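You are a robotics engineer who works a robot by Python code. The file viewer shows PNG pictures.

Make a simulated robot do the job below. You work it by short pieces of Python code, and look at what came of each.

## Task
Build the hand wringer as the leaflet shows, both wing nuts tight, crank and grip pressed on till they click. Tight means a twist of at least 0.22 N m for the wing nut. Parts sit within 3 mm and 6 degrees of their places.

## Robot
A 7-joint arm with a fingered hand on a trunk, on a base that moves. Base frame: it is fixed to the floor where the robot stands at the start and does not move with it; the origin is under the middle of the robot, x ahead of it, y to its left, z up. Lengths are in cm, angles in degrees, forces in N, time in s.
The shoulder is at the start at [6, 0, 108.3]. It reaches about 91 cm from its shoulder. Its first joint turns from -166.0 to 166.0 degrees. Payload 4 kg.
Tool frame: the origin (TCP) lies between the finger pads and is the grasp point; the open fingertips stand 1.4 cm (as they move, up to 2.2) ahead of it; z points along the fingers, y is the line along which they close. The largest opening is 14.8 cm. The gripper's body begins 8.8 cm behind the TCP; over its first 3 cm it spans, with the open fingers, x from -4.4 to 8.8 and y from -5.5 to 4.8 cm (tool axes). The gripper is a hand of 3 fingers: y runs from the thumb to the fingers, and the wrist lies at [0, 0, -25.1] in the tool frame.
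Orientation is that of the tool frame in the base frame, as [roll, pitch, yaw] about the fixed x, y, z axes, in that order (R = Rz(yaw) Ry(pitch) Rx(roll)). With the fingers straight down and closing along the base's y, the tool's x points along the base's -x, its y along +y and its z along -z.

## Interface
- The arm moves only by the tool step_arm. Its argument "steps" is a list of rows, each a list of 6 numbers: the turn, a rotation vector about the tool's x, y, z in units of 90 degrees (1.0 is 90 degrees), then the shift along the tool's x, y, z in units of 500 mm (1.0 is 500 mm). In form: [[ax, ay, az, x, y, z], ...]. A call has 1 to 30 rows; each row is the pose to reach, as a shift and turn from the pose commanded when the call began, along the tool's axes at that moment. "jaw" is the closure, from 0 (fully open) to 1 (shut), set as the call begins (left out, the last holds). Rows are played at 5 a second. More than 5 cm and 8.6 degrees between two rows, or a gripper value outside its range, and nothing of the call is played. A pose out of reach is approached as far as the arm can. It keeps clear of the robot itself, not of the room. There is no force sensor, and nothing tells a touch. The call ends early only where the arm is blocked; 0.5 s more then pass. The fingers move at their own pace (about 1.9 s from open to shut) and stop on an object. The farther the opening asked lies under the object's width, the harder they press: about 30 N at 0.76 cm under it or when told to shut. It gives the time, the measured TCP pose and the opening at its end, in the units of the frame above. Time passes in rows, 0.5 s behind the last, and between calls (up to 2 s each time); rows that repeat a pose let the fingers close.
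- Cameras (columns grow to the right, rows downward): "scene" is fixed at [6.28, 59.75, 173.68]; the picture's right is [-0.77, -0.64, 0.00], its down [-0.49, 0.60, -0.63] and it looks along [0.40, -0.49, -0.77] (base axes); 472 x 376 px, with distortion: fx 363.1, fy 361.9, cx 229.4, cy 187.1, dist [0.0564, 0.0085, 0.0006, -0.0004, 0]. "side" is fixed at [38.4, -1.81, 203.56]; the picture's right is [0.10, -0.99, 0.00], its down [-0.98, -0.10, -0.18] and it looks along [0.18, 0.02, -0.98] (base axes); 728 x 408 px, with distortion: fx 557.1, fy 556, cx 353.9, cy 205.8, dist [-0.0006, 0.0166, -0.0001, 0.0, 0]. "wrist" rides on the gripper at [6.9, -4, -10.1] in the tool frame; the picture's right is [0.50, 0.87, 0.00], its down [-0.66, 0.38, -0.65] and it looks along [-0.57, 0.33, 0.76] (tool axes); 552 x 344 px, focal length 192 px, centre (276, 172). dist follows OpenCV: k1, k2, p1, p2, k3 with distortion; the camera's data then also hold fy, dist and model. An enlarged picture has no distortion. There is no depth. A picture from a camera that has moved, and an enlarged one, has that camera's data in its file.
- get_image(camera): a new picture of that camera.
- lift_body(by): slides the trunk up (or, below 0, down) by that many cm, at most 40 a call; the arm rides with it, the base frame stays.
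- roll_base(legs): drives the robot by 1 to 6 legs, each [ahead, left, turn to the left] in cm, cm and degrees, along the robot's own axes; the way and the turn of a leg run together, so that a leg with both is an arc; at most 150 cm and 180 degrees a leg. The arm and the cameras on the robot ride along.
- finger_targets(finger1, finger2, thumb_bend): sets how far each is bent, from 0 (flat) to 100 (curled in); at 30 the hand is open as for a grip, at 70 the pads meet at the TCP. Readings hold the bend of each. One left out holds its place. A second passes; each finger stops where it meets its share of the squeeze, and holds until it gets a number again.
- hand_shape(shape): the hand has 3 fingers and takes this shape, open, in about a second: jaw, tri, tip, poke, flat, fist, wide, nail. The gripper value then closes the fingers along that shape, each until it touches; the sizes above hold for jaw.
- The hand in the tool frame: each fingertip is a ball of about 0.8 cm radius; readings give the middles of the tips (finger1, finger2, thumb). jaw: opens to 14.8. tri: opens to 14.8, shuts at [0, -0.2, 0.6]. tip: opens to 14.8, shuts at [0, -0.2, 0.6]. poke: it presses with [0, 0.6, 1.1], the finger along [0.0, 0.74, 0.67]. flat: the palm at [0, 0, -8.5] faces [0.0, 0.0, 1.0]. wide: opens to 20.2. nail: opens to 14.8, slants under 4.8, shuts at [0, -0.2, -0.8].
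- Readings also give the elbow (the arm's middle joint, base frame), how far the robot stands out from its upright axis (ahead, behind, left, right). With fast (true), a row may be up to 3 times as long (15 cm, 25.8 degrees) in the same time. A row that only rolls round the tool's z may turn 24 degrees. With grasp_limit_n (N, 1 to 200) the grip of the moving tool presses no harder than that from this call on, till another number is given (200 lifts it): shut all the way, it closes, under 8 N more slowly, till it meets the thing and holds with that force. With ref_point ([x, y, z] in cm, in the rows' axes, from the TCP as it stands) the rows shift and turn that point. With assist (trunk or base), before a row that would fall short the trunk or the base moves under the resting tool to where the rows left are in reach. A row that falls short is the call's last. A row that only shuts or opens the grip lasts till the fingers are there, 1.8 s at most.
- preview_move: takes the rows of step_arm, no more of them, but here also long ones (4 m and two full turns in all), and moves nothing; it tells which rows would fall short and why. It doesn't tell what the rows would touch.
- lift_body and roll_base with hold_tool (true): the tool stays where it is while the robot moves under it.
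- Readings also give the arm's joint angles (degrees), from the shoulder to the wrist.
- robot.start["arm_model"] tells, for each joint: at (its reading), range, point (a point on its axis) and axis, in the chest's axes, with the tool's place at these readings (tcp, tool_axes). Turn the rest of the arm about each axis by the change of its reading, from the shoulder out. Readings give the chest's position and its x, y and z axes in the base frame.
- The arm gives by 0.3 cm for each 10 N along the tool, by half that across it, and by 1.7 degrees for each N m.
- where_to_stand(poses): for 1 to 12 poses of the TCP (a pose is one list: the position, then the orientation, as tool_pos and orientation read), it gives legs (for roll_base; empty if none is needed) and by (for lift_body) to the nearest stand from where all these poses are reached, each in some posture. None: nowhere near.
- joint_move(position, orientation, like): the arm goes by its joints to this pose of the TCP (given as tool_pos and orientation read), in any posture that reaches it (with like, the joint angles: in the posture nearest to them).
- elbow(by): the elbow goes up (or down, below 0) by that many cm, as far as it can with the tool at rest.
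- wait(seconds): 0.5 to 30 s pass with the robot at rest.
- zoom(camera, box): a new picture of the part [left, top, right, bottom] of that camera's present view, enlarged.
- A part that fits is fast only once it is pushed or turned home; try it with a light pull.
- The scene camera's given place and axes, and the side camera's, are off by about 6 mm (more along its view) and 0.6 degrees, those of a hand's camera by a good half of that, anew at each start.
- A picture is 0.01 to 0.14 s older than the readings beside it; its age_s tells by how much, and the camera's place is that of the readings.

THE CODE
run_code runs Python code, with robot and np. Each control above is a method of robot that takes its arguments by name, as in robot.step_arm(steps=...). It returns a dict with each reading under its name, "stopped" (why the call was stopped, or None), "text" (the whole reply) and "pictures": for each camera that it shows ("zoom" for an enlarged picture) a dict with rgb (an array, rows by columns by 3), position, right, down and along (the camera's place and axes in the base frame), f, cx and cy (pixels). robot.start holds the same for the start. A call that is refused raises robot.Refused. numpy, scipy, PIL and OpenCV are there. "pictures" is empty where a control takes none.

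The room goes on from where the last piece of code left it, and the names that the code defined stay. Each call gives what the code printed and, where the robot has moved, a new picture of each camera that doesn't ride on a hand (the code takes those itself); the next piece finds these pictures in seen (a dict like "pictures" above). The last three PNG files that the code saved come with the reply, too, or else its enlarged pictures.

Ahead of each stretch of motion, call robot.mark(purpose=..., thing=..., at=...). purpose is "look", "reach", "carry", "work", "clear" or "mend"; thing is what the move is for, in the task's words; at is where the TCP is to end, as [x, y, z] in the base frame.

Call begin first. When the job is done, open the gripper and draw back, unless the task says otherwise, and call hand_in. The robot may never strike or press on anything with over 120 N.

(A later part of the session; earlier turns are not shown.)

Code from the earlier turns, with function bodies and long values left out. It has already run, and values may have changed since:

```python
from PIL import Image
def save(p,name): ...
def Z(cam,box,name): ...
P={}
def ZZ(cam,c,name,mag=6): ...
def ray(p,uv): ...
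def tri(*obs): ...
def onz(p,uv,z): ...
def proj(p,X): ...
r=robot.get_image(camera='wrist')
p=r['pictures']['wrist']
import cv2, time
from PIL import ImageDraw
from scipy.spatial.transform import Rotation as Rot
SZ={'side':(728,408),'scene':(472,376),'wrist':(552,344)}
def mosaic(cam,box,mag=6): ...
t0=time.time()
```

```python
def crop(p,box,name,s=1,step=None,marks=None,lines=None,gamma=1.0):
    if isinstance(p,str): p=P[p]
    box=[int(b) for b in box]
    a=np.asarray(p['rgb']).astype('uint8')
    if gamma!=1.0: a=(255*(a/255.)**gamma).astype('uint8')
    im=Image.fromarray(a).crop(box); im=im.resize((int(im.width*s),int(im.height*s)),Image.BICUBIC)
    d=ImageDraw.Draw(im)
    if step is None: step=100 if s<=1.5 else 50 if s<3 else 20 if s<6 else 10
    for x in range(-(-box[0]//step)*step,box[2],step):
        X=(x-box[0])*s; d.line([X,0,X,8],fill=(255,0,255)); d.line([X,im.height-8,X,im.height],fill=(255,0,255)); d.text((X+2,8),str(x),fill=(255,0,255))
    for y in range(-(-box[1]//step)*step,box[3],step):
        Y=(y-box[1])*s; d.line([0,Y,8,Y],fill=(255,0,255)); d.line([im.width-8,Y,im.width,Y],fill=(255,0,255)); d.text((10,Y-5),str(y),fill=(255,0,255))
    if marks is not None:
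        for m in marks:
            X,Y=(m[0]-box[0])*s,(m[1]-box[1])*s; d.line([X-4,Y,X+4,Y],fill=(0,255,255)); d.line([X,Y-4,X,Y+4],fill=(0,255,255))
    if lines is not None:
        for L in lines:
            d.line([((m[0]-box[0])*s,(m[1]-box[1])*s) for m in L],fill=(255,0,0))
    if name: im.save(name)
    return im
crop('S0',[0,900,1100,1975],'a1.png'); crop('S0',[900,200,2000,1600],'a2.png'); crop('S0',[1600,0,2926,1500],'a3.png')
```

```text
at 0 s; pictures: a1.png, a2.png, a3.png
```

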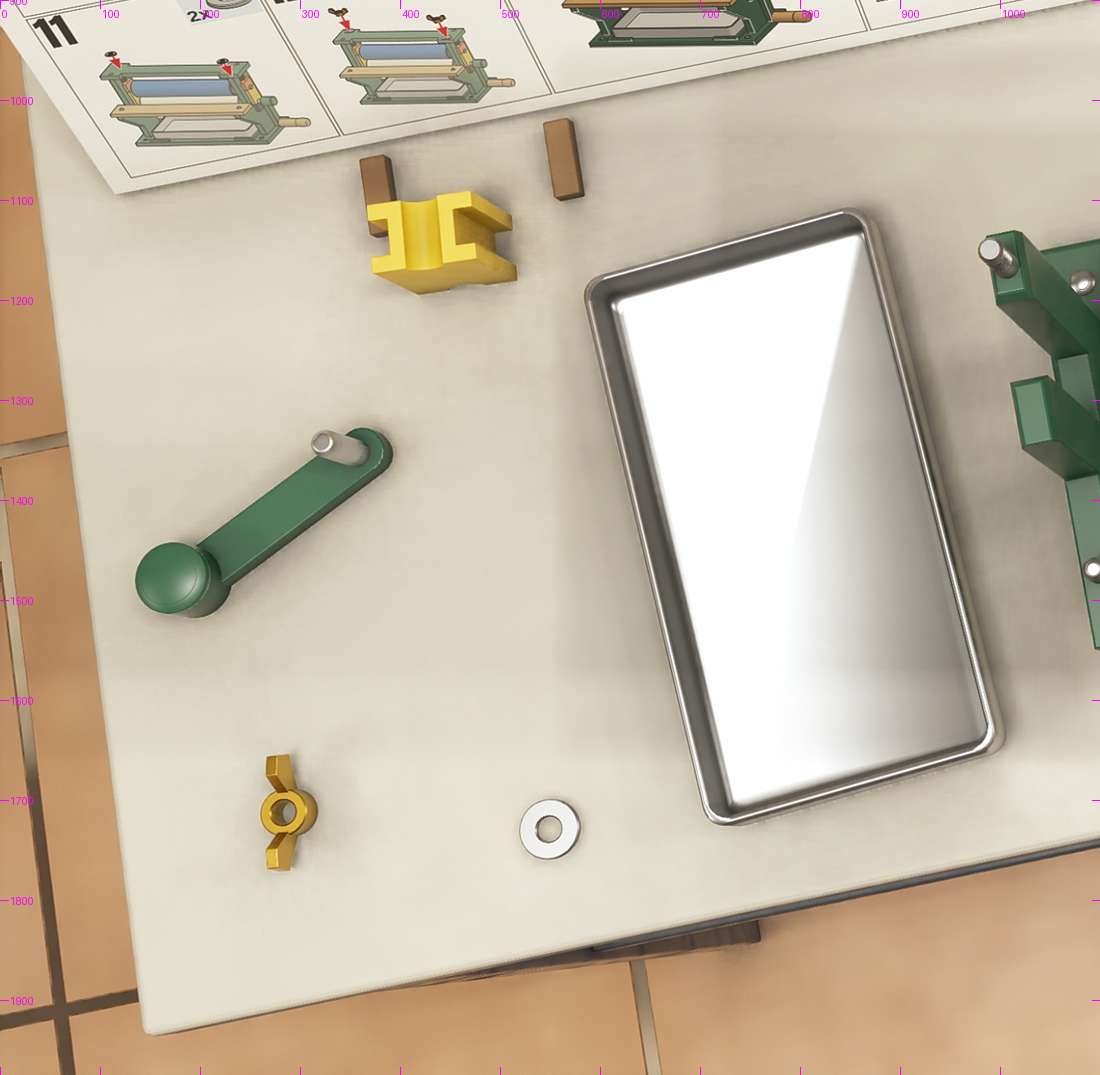

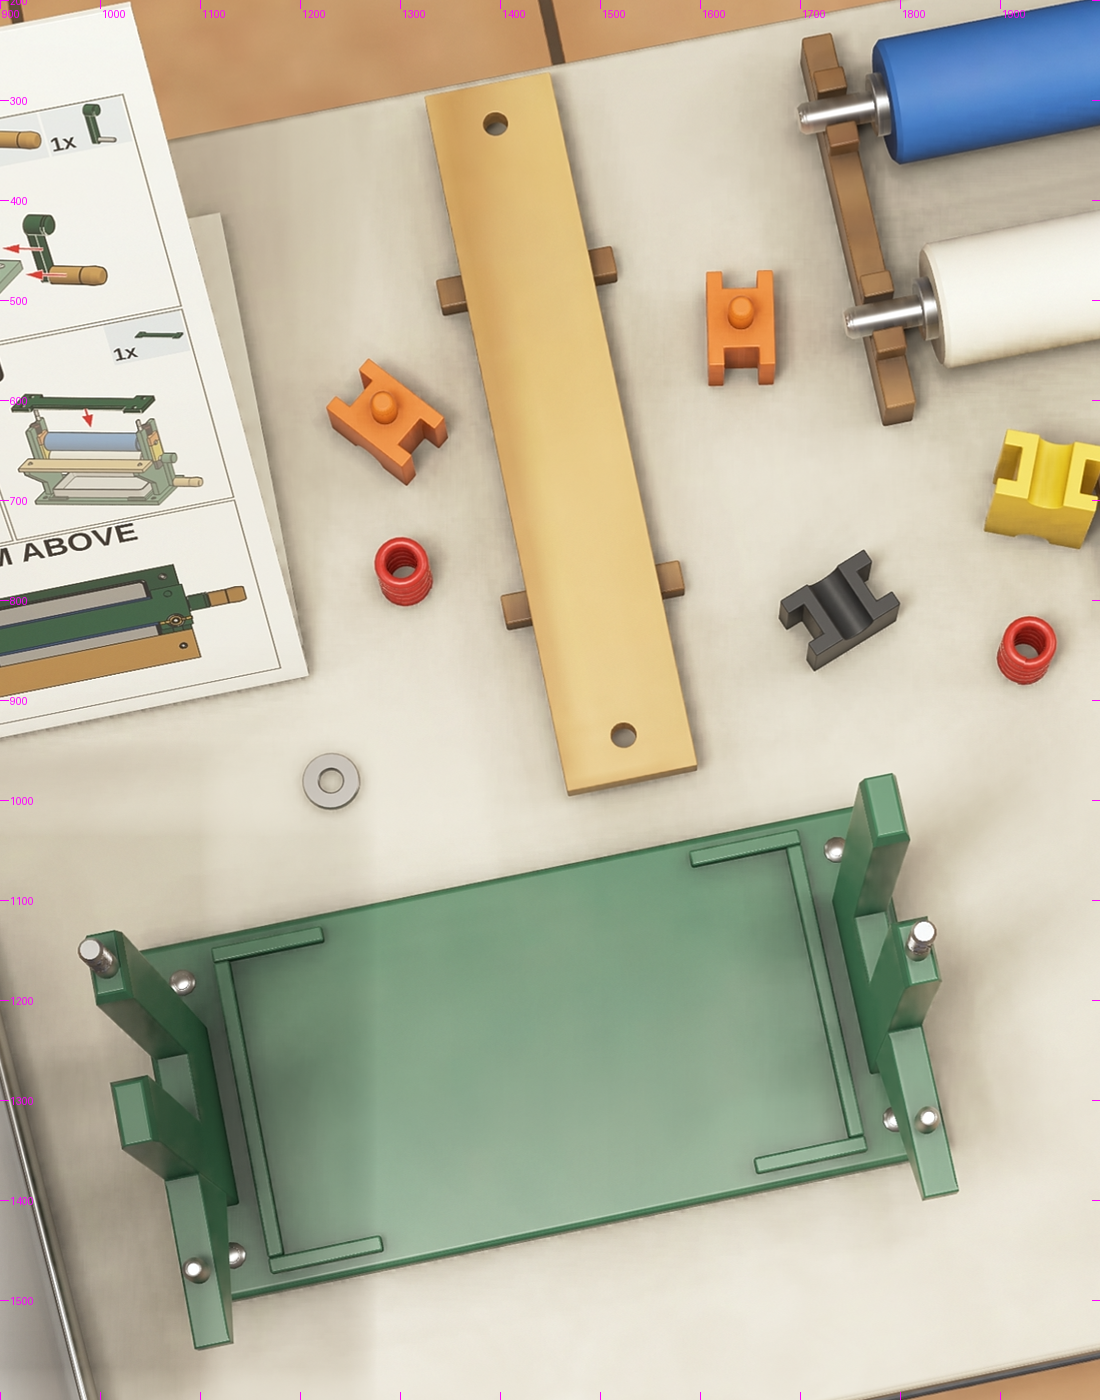

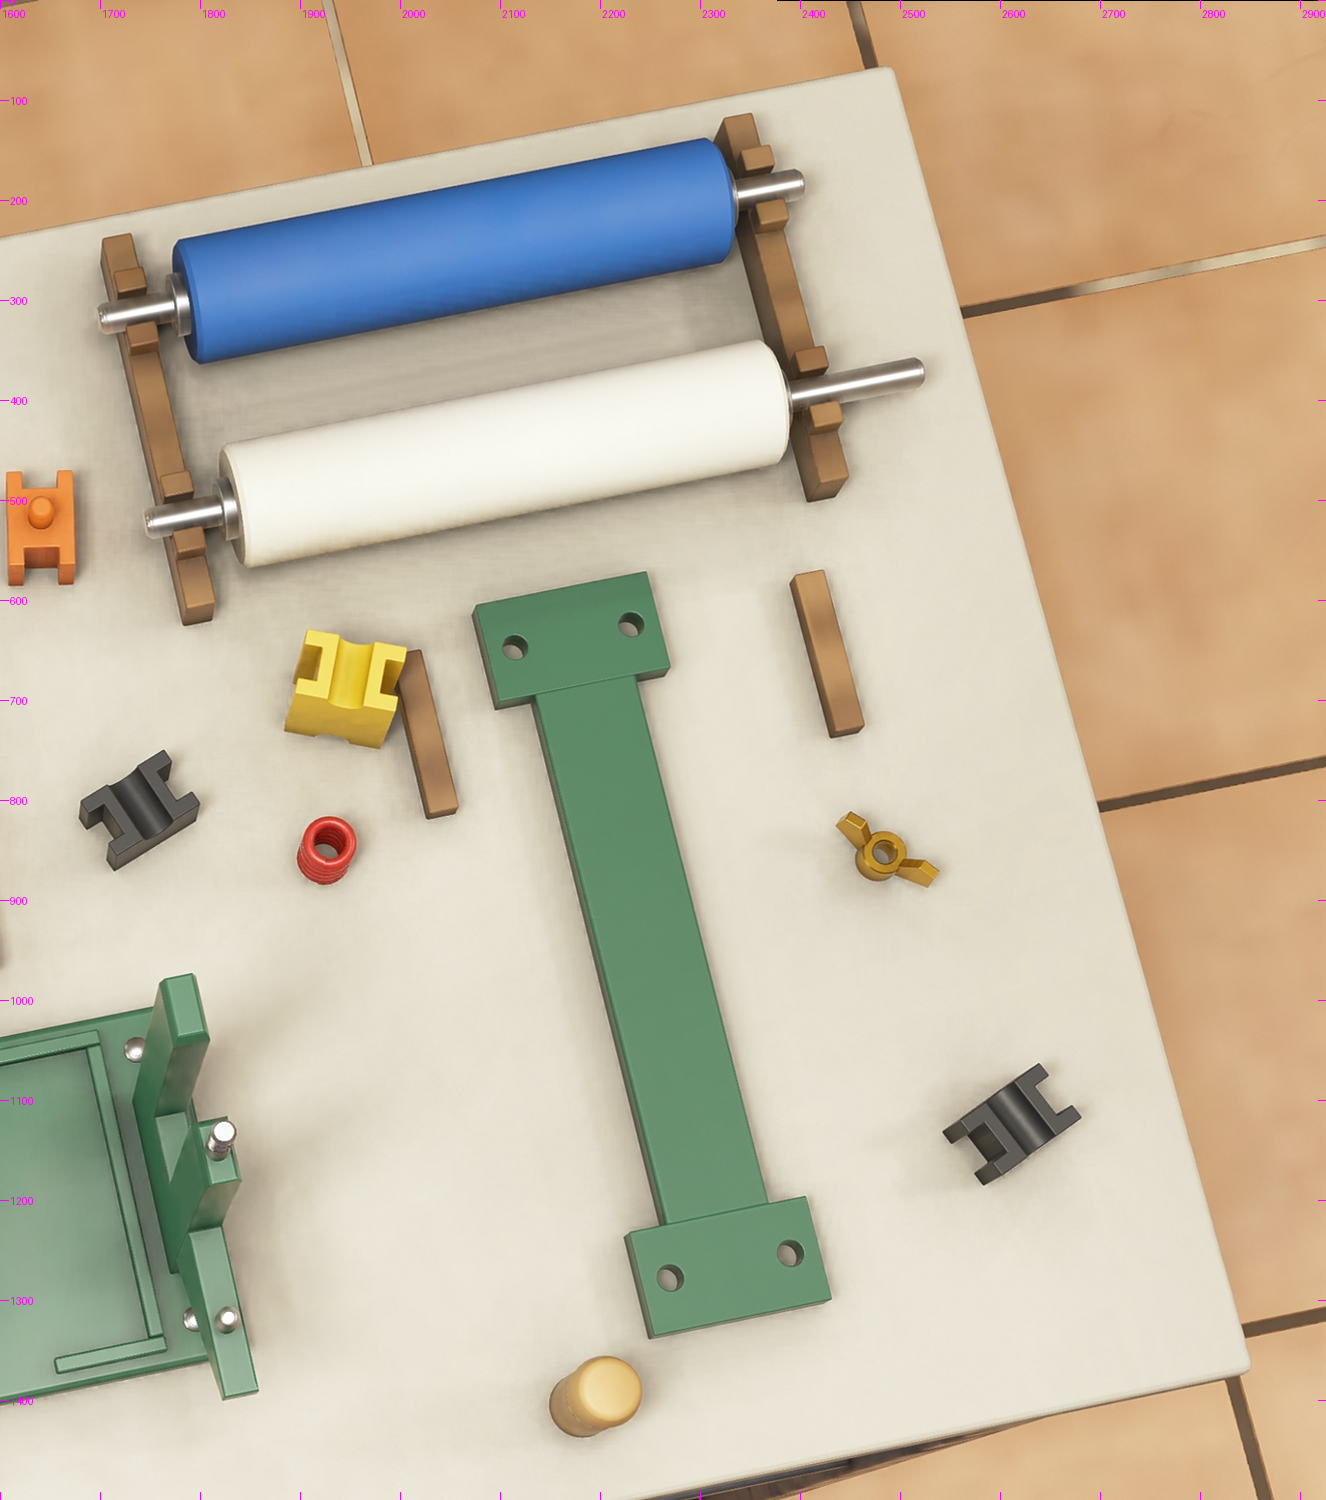

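```python
from scipy.optimize import least_squares
CAM={'S0':'side','C0':'scene','W0':'wrist'}
OBS={
'studL':{'S0':(988,1150),'C0':(548,557)},
'studR':{'S0':(1824,1133),'C0':(854,236),'W0':(700,650)},
'pinL':{'S0':(1093,1469),'C0':(744,770),'W0':(1250,447)},
'pinR':{'S0':(1828,1317),'C0':(926,416),'W0':(731,370)},
'scrLB':{'S0':(1082,1182),'C0':(535,836),'W0':(1102,414)},
'scrLF':{'S0':(1134,1454),'C0':(721,899),'W0':(1175,296)},
'scrRB':{'S0':(1735,1049),'C0':(725,509)},
'scrRF':{'S0':(1794,1319),'C0':(891,559),'W0':(733,221)},
'wash1':{'S0':(1231,980),'C0':(482,714),'W0':(960,451)},
'wash2':{'S0':(549,1728),'C0':(631,1353)},
'bh1':{'S0':(1523,935),'C0':(583,556),'W0':(795,441)},
'barFL':{'S0':(2115,647),'C0':(653,273),'W0':(392,443)},
'barFR':{'S0':(2231,624),'C0':(682,231),'W0':(317,433)},
'barNL':{'S0':(2270,1277),'C0':(1022,373),'W0':(391,131)},
'barNR':{'S0':(2390,1252),'C0':(1045,327),'W0':(294,114)},
'crpin':{'S0':(322,1342),'C0':(264,1286)},
'nutA':{'S0':(283,1712),'C0':(483,1519)},
'nutB':{'S0':(2485,851),'C0':(875,205),'W0':(174,293)},
'spr1':{'S0':(1302,764),'C0':(398,591),'W0':(870,535)},
'spr2':{'S0':(1930,839),'C0':(689,369),'W0':(540,414)},
}
def sheet(items,name,r=30,s=3,cols=7):
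    # items: (pic,uv,label)
    n=len(items); rows=-(-n//cols); sz=int(2*r*s)
    im=Image.new('RGB',(cols*sz,rows*sz))
    for i,(p,uv,lab) in enumerate(items):
        if isinstance(p,str): p=P[p]
        M=np.array([[s,0,-(uv[0]-0.5)*s+sz/2-0.5],[0,s,-(uv[1]-0.5)*s+sz/2-0.5]])
        a=cv2.warpAffine(np.asarray(p['rgb']).astype('uint8'),M,(sz,sz),flags=cv2.INTER_CUBIC)
        t=Image.fromarray(a); d=ImageDraw.Draw(t); c=sz/2
        d.line([c-4,c,c+4,c],fill=(255,0,255)); d.line([c,c-4,c,c+4],fill=(255,0,255)); d.text((2,2),lab,fill=(255,0,255))
        im.paste(t,((i%cols)*sz,(i//cols)*sz))
    im.save(name)
for k,n in zip(['S0','C0','W0'],['a1.png','a2.png','a3.png']):
    sheet([(k,o[k],nm) for nm,o in OBS.items() if k in o],n,r=30,s=3)
```

```text
at 0 s; pictures: a1.png, a2.png, a3.png
```

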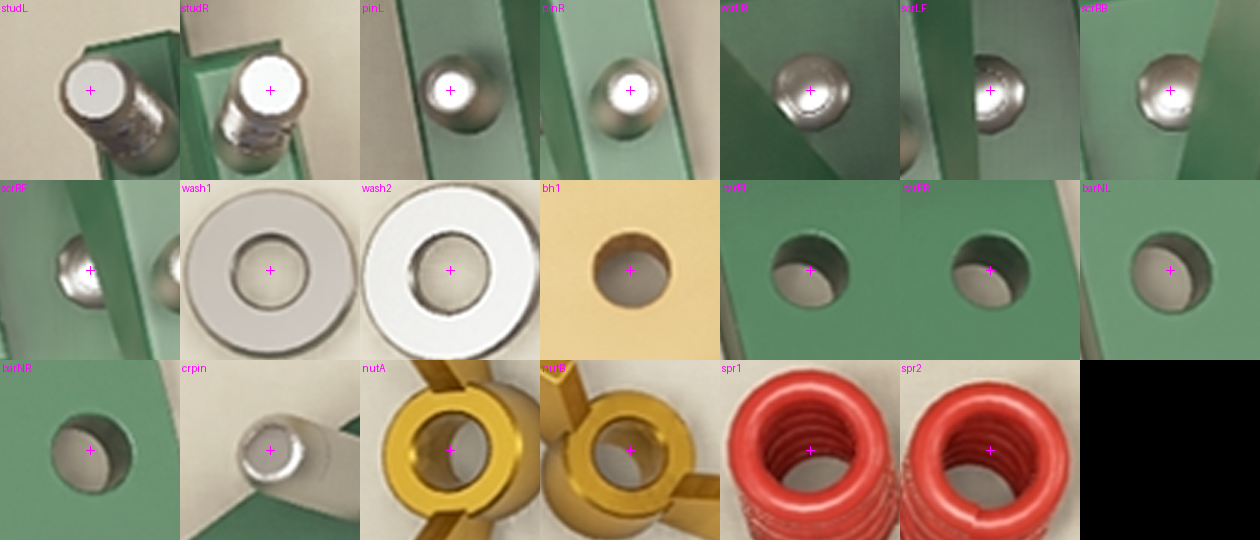

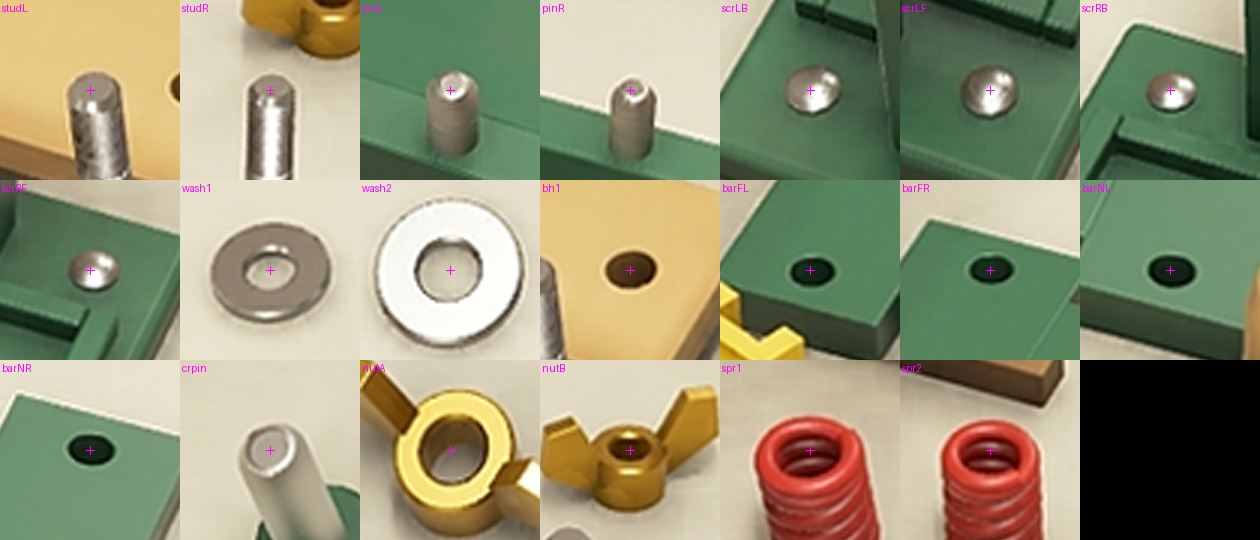

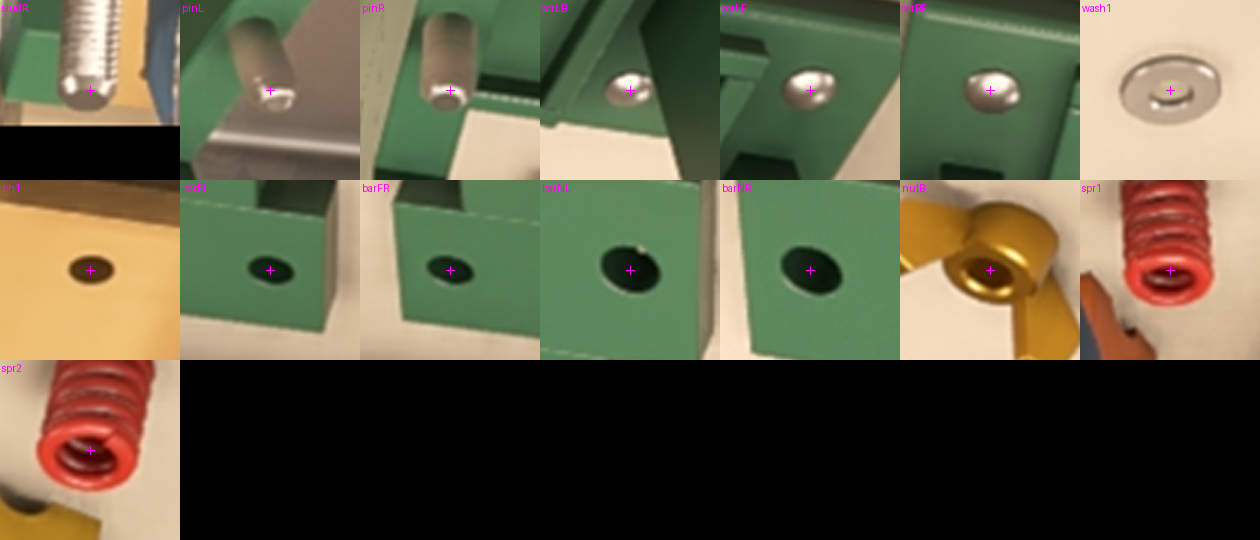

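```python
def adj(nm,k,dx,dy): OBS[nm][k]=(OBS[nm][k][0]+dx,OBS[nm][k][1]+dy)
adj('studL','S0',1.7,-1);adj('studR','S0',0.3,-.5);adj('spr1','S0',-.3,-4);adj('spr2','S0',1,-1);adj('crpin','S0',-.3,.3)
adj('studL','C0',.7,-2);adj('studR','C0',0.3,-2);adj('pinL','C0',0.5,-2.5);adj('pinR','C0',.3,-1);adj('scrLB','C0',.8,-.5);adj('scrRF','C0',1,0);adj('nutA','C0',1.3,-.3);adj('nutB','C0',-.3,-2);adj('wash2','C0',-.3,-.5);adj('crpin','C0',-.5,-1.5)
adj('barFL','C0',.7,.3);adj('barFR','C0',.5,-.2);adj('barNL','C0',.6,.3);adj('barNR','C0',.5,-.3);adj('spr1','C0',-.5,-1);adj('spr2','C0',0,-1)
adj('studR','W0',-.7,2);adj('pinL','W0',2.3,3);adj('pinR','W0',-1.5,3.7);adj('nutB','W0',-1.3,.7);adj('spr1','W0',-.3,1.7);adj('spr2','W0',-1,2);adj('wash1','W0',.3,.3)
def frame_of(p): return np.array([p['right'],p['down'],p['along']],float).T
def ortho(Rm):
    U,_,Vt=np.linalg.svd(Rm); return U@Vt
DEL={'side':np.zeros(6),'scene':np.zeros(6),'wrist':np.zeros(6)}
PD={}
def corr(p,cam,d=None,pd=None):
    d=DEL[cam] if d is None else d
    Rm=ortho(frame_of(p)); o=np.array(p['position'],float)+Rm@d[:3]; Rm=Rm@Rot.from_rotvec(np.radians(d[3:])).as_matrix()
    if pd is not None: o=o+pd[:3]; Rm=Rot.from_rotvec(np.radians(pd[3:])).as_matrix()@Rm
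    q=dict(p); q['position']=o; q['right'],q['down'],q['along']=Rm.T; return q
def C(k): return corr(P[k],CAM[k],pd=PD.get(k))
def T(**obs): return tri(*[(C(k),uv) for k,uv in obs.items()])
SAMEZ=[['wash1','wash2'],['scrLB','scrLF','scrRB','scrRF'],['barFL','barFR','barNL','barNR'],['studL','studR'],['pinL','pinR'],['nutA','nutB'],['spr1','spr2']]
KNOWN=[] # (pic,uv,X,sigma_px)
def bundle(verbose=True):
    global PTS
    names=[n for n in OBS if len(OBS[n])>=2]; cams=list(DEL)
    wp=sorted({k for n in names for k in OBS[n] if CAM[k]=='wrist'})
    X0=np.array([T(**OBS[n])[0] for n in names])
    x0=np.concatenate([np.concatenate([DEL[c] for c in cams]),np.zeros(6*len(wp)),X0.ravel()])
    def un(x):
        D={c:x[6*i:6*i+6] for i,c in enumerate(cams)}; pd={k:x[18+6*i:24+6*i] for i,k in enumerate(wp)}
        X=dict(zip(names,x[18+6*len(wp):].reshape(-1,3))); return D,pd,X
    ks=sorted({k for n in names for k in OBS[n]}|{k[0] for k in KNOWN})
    light={k:{a:b for a,b in P[k].items() if a!='rgb'} for k in ks}
    def res(x,rep=False):
        D,pd,X=un(x); cc={k:corr(light[k],CAM[k],D[CAM[k]],pd.get(k)) for k in ks}; r=[]
        for n in names:
            for k,uv in OBS[n].items():
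                e=proj(cc[k],X[n])-uv
                dist=np.linalg.norm(X[n]-cc[k]['position']); sg=np.hypot(0.8,0.02*cc[k]['f']/dist)
                r+=list(e/sg)
                if rep and np.linalg.norm(e)>2.5*sg: print('  big',n,k,np.round(e,1))
        for k,uv,Xk,sg in KNOWN:
            e=proj(cc[k],Xk)-uv; r+=list(e/sg)
            if rep: print('  known',k,np.round(e,1))
        for g in SAMEZ:
            z=np.array([X[n][2] for n in g]); r+=list((z-z.mean())/0.03)
        for c in cams:
            s=np.array([.45,.45,.7,.45,.45,.45])*(0.55 if c=='wrist' else 1); r+=list(D[c]/s)
        for k in wp: r+=list(pd[k]/np.array([.05,.05,.05,.07,.07,.07]))
        return np.array(r)
    s=least_squares(res,x0,loss='soft_l1',f_scale=2.0)
    D,pd,PTS=un(s.x); DEL.update(D); PD.update(pd); res(s.x,verbose)
    cov=np.linalg.inv(s.jac.T@s.jac); sd=np.sqrt(np.diag(cov))
    if verbose:
        print('rms',np.sqrt(np.mean(s.fun**2)))
        for i,c in enumerate(cams): print(c,np.round(DEL[c],2),np.round(sd[6*i:6*i+6],2))
        print('sd pt',np.round(sd[18+6*len(wp):][:3],2))
    return PTS
np.set_printoptions(suppress=True,precision=2,linewidth=160)
bundle()
for n in PTS: print(n,PTS[n])
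```

```text
rms 0.43505981203161304
side [ 0.04 -0.24 -0.15 -0.01  0.19  0.11] [0.27 0.3  0.45 0.16 0.13 0.18]
scene [ 0.03 -0.1   0.26 -0.01 -0.29  0.02] [0.33 0.29 0.49 0.1  0.16 0.16]
wrist [ 0.08 -0.06 -0.04  0.02  0.06 -0.02] [0.22 0.23 0.3  0.14 0.16 0.15]
sd pt [0.32 0.29 0.35]
studL [ 54.44  17.38 104.25]
studR [ 57.53  -7.79 104.24]
pinL [45.84 14.65 93.47]
pinR [53.38 -9.12 93.49]
scrLB [57.16 18.18 81.63]
scrLF [47.29 15.03 81.63]
scrRB [64.66 -5.56 81.63]
scrRF [54.75 -8.69 81.62]
wash1 [65.61 13.72 80.53]
wash2 [35.33 35.11 80.54]
bh1 [68.08  2.79 82.32]
barFL [ 81.87 -18.62  81.53]
barFR [ 83.25 -22.99  81.53]
barNL [ 58.1  -26.09  81.53]
barNR [ 59.48 -30.48  81.52]
crpin [48.12 44.06 84.84]
nutA [34.95 44.49 81.5 ]
nutB [ 75.23 -33.21  81.5 ]
spr1 [73.77 11.75 83.  ]
spr2 [ 73.14 -12.08  83.  ]
at 0 s; pictures: none, as the robot has not moved
```

```python
def setF():
    global TH,U,V,O,ZT
    a=PTS['pinR']-PTS['pinL']+PTS['scrRB']-PTS['scrLB']+PTS['scrRF']-PTS['scrLF']
    TH=np.degrees(np.arctan2(a[0],-a[1])); t=np.radians(TH)
    U=np.array([np.sin(t),-np.cos(t),0]); V=np.array([np.cos(t),np.sin(t),0])
    ZT=(PTS['wash1'][2]+PTS['wash2'][2])/2-0.2
    O=(PTS['studL']+PTS['studR'])/2; O[2]=ZT
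setF(); EZ=np.array([0,0,1.])
def toF(X): d=np.array(X,float)-O; return np.array([d@U,d@V,d@EZ]).T
def toB(f): f=np.array(f,float); return O+f[...,0:1]*U+f[...,1:2]*V+f[...,2:3]*EZ
print(TH,O)
for n in PTS: print(n,toF(PTS[n]))
def plane(k,org,ax,ay,xr,yr,s=60,name=None,grid=1.0,gamma=1.0,lines=None):
    # view of plane org+x*ax+y*ay (F coords), x to the right, y up
    p=C(k); xs=np.arange(xr[0],xr[1],1/s)+.5/s; ys=np.arange(yr[1],yr[0],-1/s)-.5/s
    Xg,Yg=np.meshgrid(xs,ys); Fp=np.array(org,float)+Xg[...,None]*np.array(ax,float)+Yg[...,None]*np.array(ay,float)
    uv=proj(p,toB(Fp.reshape(-1,3))).reshape(len(ys),len(xs),2).astype(np.float32)-0.5
    a=cv2.remap(np.asarray(p['rgb']).astype('uint8'),uv[...,0],uv[...,1],cv2.INTER_CUBIC)
    if gamma!=1: a=(255*(a/255.)**gamma).astype('uint8')
    im=Image.fromarray(a); d=ImageDraw.Draw(im)
    gx=np.arange(np.ceil(xr[0]/grid)*grid,xr[1],grid); gy=np.arange(np.ceil(yr[0]/grid)*grid,yr[1],grid)
    for x in gx:
        d.text(((x-xr[0])*s-5,1),'%g'%round(x,2),fill=(255,0,255))
        for y in gy:
            X,Y=(x-xr[0])*s,(yr[1]-y)*s; d.line([X-2,Y,X+2,Y],fill=(255,0,255)); d.line([X,Y-2,X,Y+2],fill=(255,0,255))
    for y in gy: d.text((1,(yr[1]-y)*s-5),'%g'%round(y,2),fill=(255,0,255))
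    if lines:
        for L in lines: d.line([((m[0]-xr[0])*s,(yr[1]-m[1])*s) for m in L],fill=(0,255,255))
    if name: im.save(name)
    return im
def top(k,z,ur,vr,**kw): return plane(k,[0,0,z],[1,0,0],[0,1,0],ur,vr,**kw)
def hcat(ims,name):
    W=sum(i.width for i in ims)+4*len(ims);H=max(i.height for i in ims); o=Image.new('RGB',(W,H)); x=0
    for i in ims: o.paste(i,(x,0)); x+=i.width+4
    o.save(name); return o
hcat([plane('C0',[-13.07,0,0],[0,1,0],[0,0,1],(-11,8),(-1,25),s=40),plane('C0',[11.87,0,0],[0,1,0],[0,0,1],(-11,8),(-1,25),s=40)],'a1.png')
hcat([top('S0',21.2,(-15,-10),(-5,5),s=70),top('S0',21.2,(10,15),(-5,5),s=70)],'a2.png')
top('S0',1.7,(-15,15),(-8,8),s=45,name='a3.png');
```

```text
17.52716727749371 [55.98  4.79 80.33]
studL [-12.47   2.32  23.91]
studR [12.47 -2.32 23.91]
pinL [-12.45  -6.7   13.14]
pinR [12.48 -6.68 13.15]
scrLB [-12.41   5.16   1.29]
scrLF [-12.38  -5.2    1.29]
scrRB [12.48  5.16  1.3 ]
scrRF [12.48 -5.23  1.29]
wash1 [-5.62 11.87  0.2 ]
wash2 [-35.13 -10.57   0.2 ]
bh1 [ 5.55 10.93  1.98]
barFL [30.12 17.64  1.19]
barFR [34.7  17.63  1.19]
barNL [30.08 -7.29  1.19]
barNR [34.69 -7.29  1.19]
crpin [-39.82   4.33   4.5 ]
nutA [-44.19  -8.1    1.16]
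nutB [42.03  6.91  1.17]
spr1 [-1.28 19.05  2.67]
spr2 [21.26 11.27  2.67]
at 0 s; pictures: a1.png, a2.png, a3.png
```

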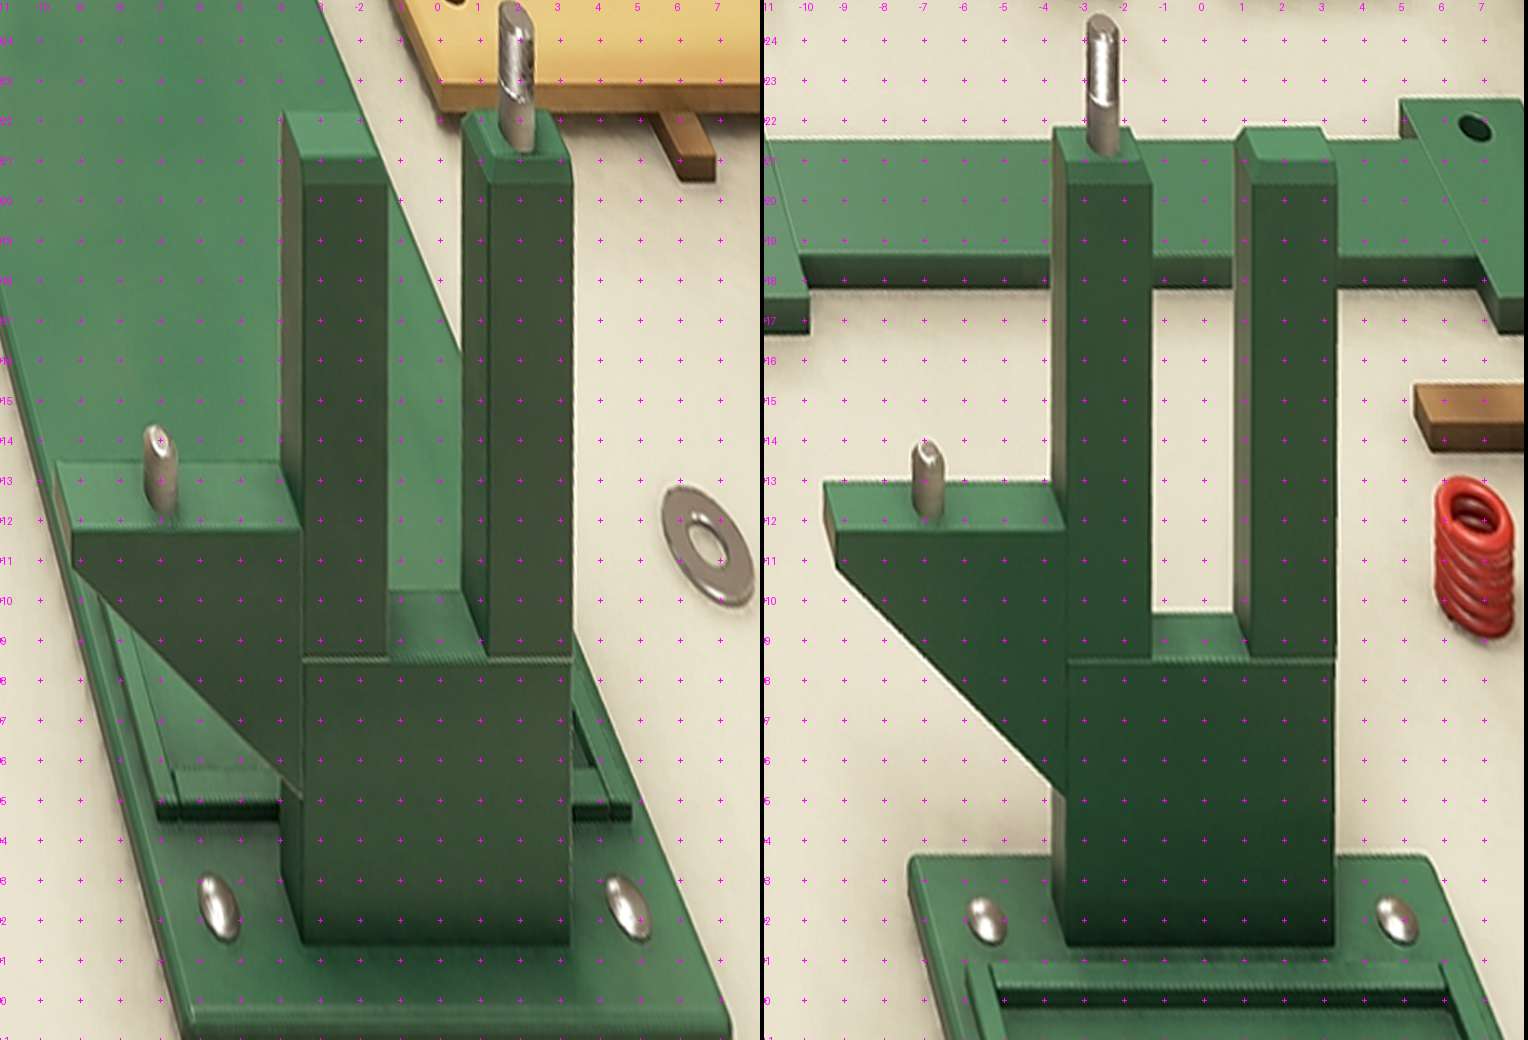

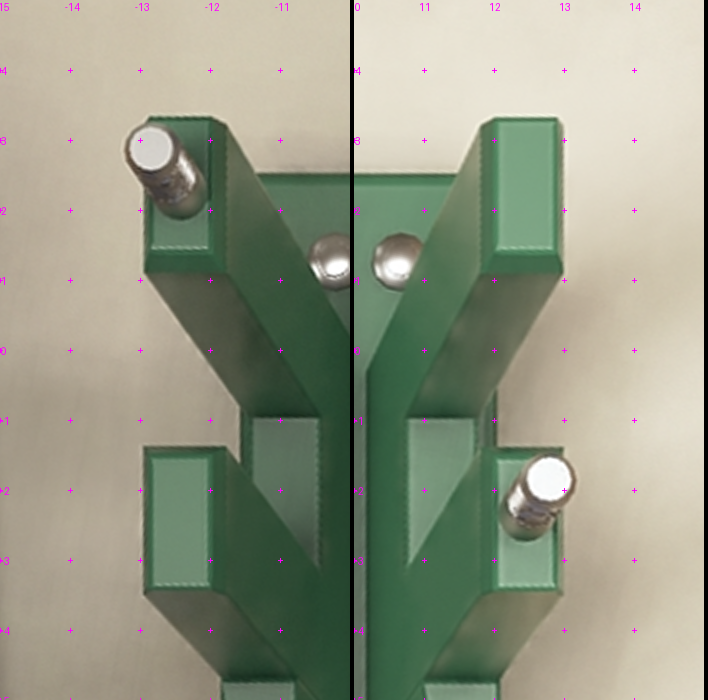

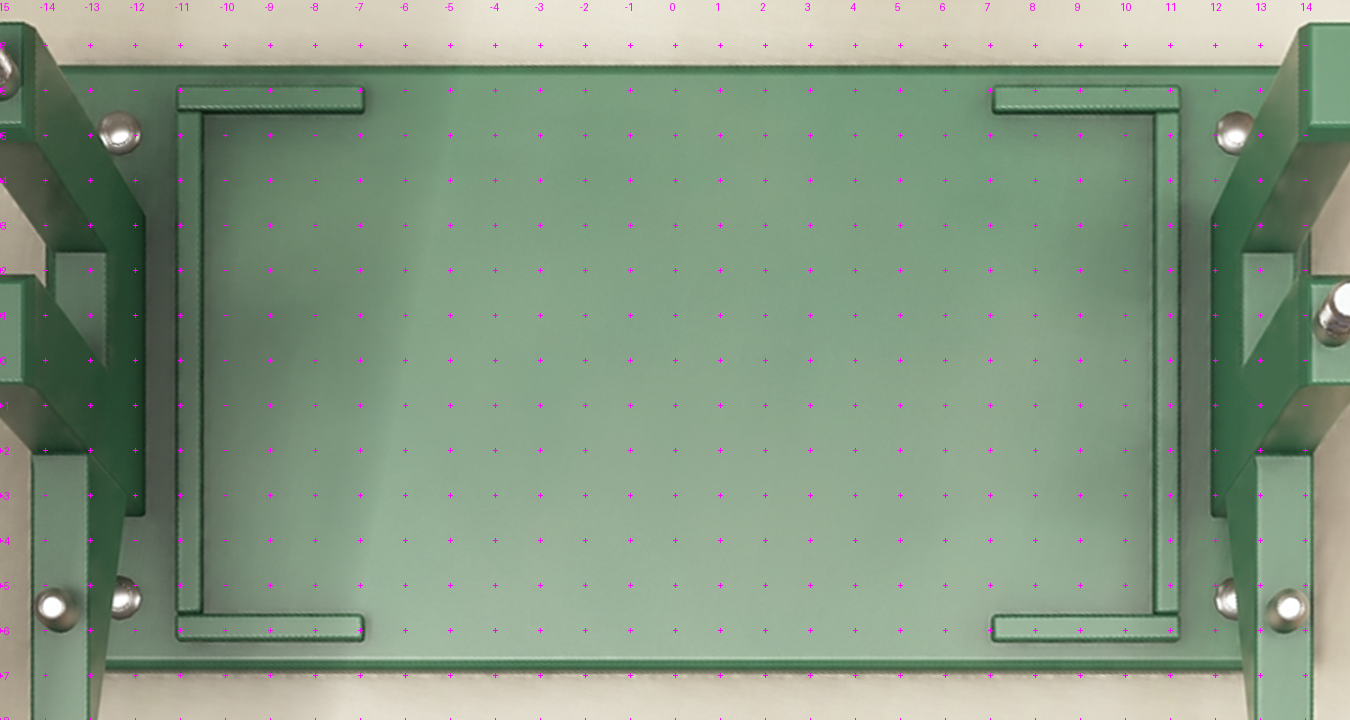

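```python
def TF(**obs):
    x,e=T(**obs); return toF(x),e
def ZF(k,uv,z): return toF(onz(C(k),uv,ZT+z))
ims=[crop('S0',[1660,730,1820,890],None,s=4),crop('C0',[555,390,645,500],None,s=5),crop('W0',[595,395,695,490],None,s=5)]; hcat(ims,'a1.png')
ims=[crop('S0',[2530,1045,2690,1205],None,s=4),crop('C0',[1000,175,1090,275],None,s=5),crop('W0',[35,75,170,180],None,s=4)]; hcat(ims,'a2.png')
ims=[crop('S0',[1870,610,2030,770],None,s=4),crop('C0',[570,270,665,390],None,s=5),crop('W0',[445,405,555,530],None,s=4)]; hcat(ims,'a3.png')
```

```text
at 0 s; pictures: a1.png, a2.png, a3.png
```

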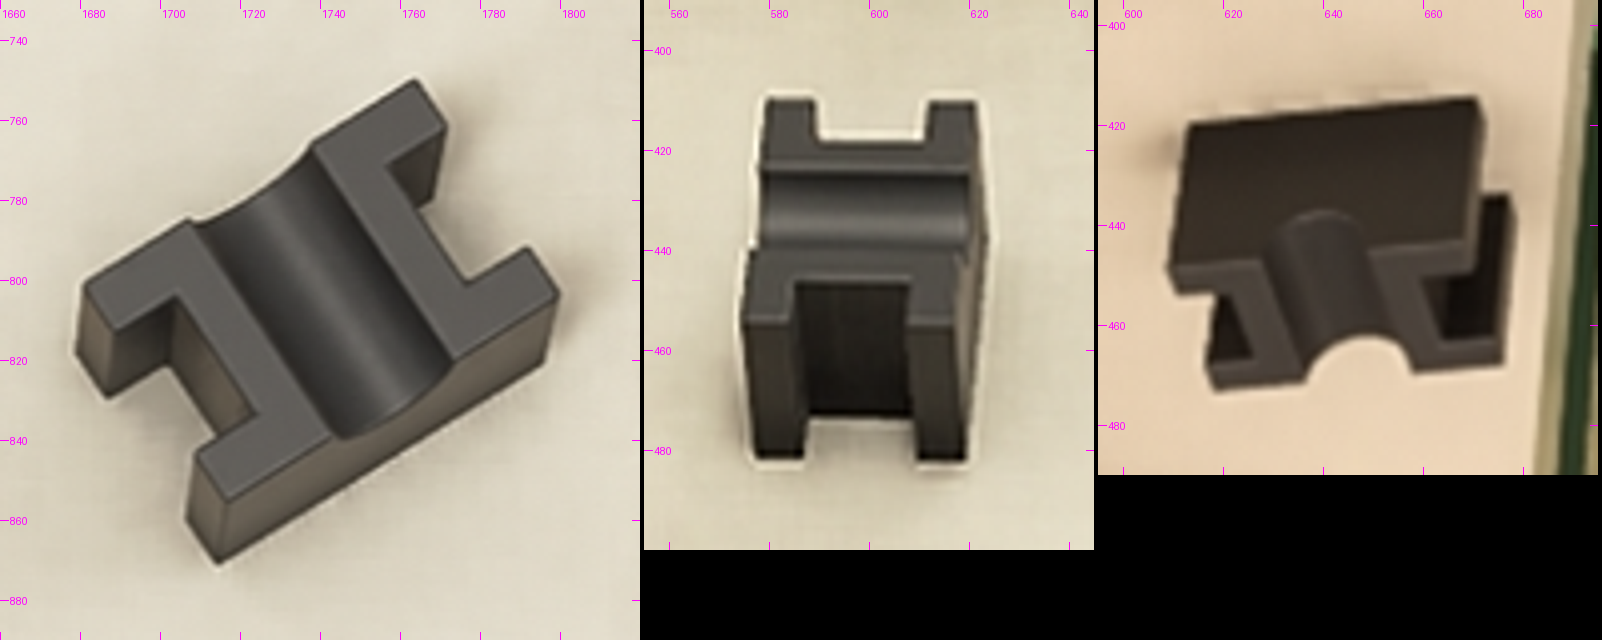

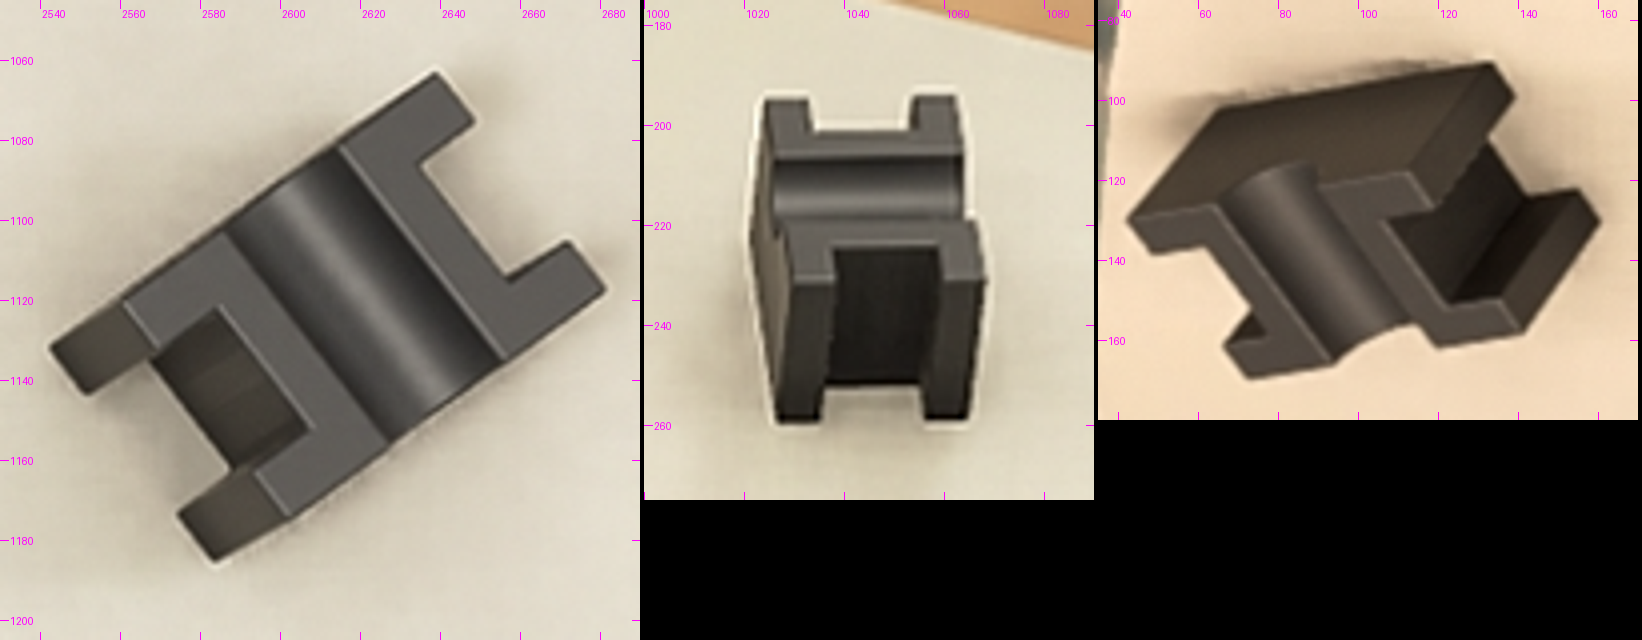

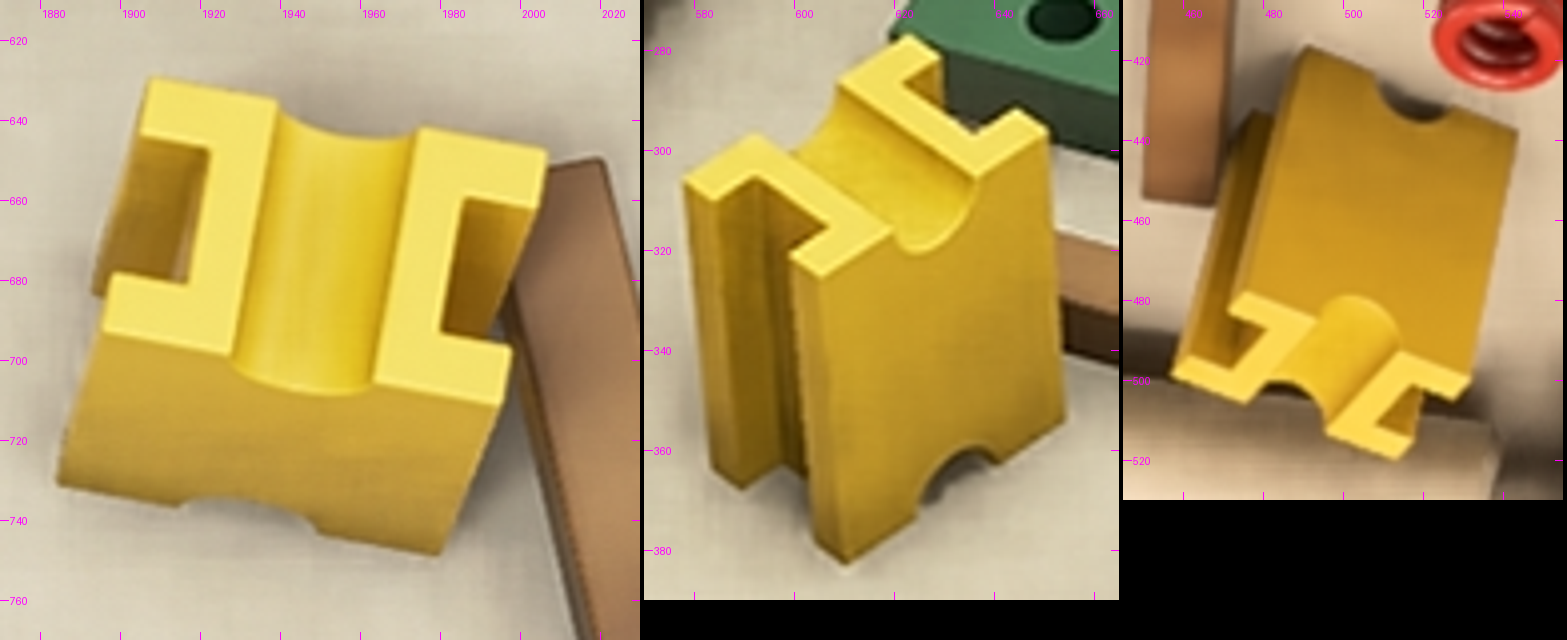

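```python
def cpx(box,s,xy,off=0): return (box[0]+(xy[0]-off)/s, box[1]+xy[1]/s)
def rect(pts,label):
    pts=np.array(pts); c=pts.mean(0); a=(pts[1]-pts[0]+pts[2]-pts[3])/2; b=(pts[3]-pts[0]+pts[2]-pts[1])/2
    ang=np.degrees(np.arctan2(a[1],a[0])); ang2=np.degrees(np.arctan2(b[1],b[0]))
    print(label,'c',c,'len',np.linalg.norm(a[:2]).round(2),'wid',np.linalg.norm(b[:2]).round(2),'ang',round(ang,1),round(ang2,1),'z',pts[:,2]); return c,ang
# black 1 : corners in order (long edge first)
S=[cpx((1660,730),4,q) for q in [(84,282),(415,78),(560,295),(226,501)]]
Cc=[cpx((555,390),5,q,644) for q in [(742,321),(768,99),(975,101),(957,323)]]
W=[cpx((595,395),5,q,1098) for q in [(1503,364),(1215,391),(1168,265),(1467,240)]]
pts=[TF(S0=s,C0=c,W0=w) for s,c,w in zip(S,Cc,W)]; print([p[1] for p in pts]); PART={}; PART['blk1']=rect([p[0] for p in pts],'blk1')
for i in range(4): OBS['blk1_%d'%i]=dict(S0=S[i],C0=Cc[i],W0=W[i])
S=[cpx((2530,1045),4,q) for q in [(123,300),(436,72),(606,290),(290,518)]]
Cc=[cpx((1000,175),5,q,644) for q in [(793,283),(766,99),(954,96),(985,280)]]
W=[cpx((35,75),4,q,1098) for q in [(1523,333),(1248,379),(1126,219),(1409,172)]]
pts=[TF(S0=s,C0=c,W0=w) for s,c,w in zip(S,Cc,W)]; print([p[1] for p in pts]); PART['blk2']=rect([p[0] for p in pts],'blk2')
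for i in range(4): OBS['blk2_%d'%i]=dict(S0=S[i],C0=Cc[i],W0=W[i])
S=[cpx((1870,610),4,q) for q in [(149,77),(548,151),(503,404),(102,330)]]
Cc=[cpx((570,270),5,q,644) for q in [(684,179),(909,35),(1048,130),(821,278)]]
W=[cpx((445,405),4,q,1123) for q in [(1398,461),(1171,376),(1243,291),(1471,381)]]
pts=[TF(S0=s,C0=c,W0=w) for s,c,w in zip(S,Cc,W)]; print([p[1] for p in pts]); PART['yel2']=rect([p[0] for p in pts],'yel2')
for i in range(4): OBS['yel2_%d'%i]=dict(S0=S[i],C0=Cc[i],W0=W[i])
ims=[crop('S0',[350,1070,530,1210],None,s=4),crop('C0',[125,1080,265,1235],None,s=4)]; hcat(ims,'a1.png')
ims=[crop('S0',[1570,450,1710,600],None,s=4),crop('C0',[365,360,465,455],None,s=5),crop('W0',[605,505,680,595],None,s=5)]; hcat(ims,'a2.png')
ims=[crop('S0',[1210,540,1360,700],None,s=4),crop('S0',[2130,1340,2260,1450],None,s=3),crop('C0',[1030,355,1110,470],None,s=4),crop('W0',[420,35,520,170],None,s=3)]; hcat(ims,'a3.png')
```

```text
[array([0.01, 0.03, 0.03]), array([0.01, 0.03, 0.03]), array([0.02, 0.01, 0.01]), array([0.03, 0.03, 0.02])]
blk1 c [14.57 14.2   2.37] len 3.74 wid 2.52 ang 21.0 -70.1 z [2.35 2.37 2.36 2.41]
[array([0.03, 0.02, 0.02]), array([0.02, 0.01, 0.01]), array([0.05, 0.02, 0.03]), array([0.05, 0.03, 0.03])]
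blk2 c [43.96 -4.27  2.35] len 3.73 wid 2.49 ang 23.5 -66.8 z [2.34 2.36 2.36 2.36]
[array([0.02, 0.06, 0.05]), array([0.02, 0.06, 0.06]), array([0.01, 0.04, 0.03]), array([0.02, 0.06, 0.05])]
yel2 c [23.06 16.92  4.84] len 3.79 wid 2.49 ang -22.1 -112.7 z [4.89 4.84 4.8  4.85]
at 0 s; pictures: a1.png, a2.png, a3.png
```

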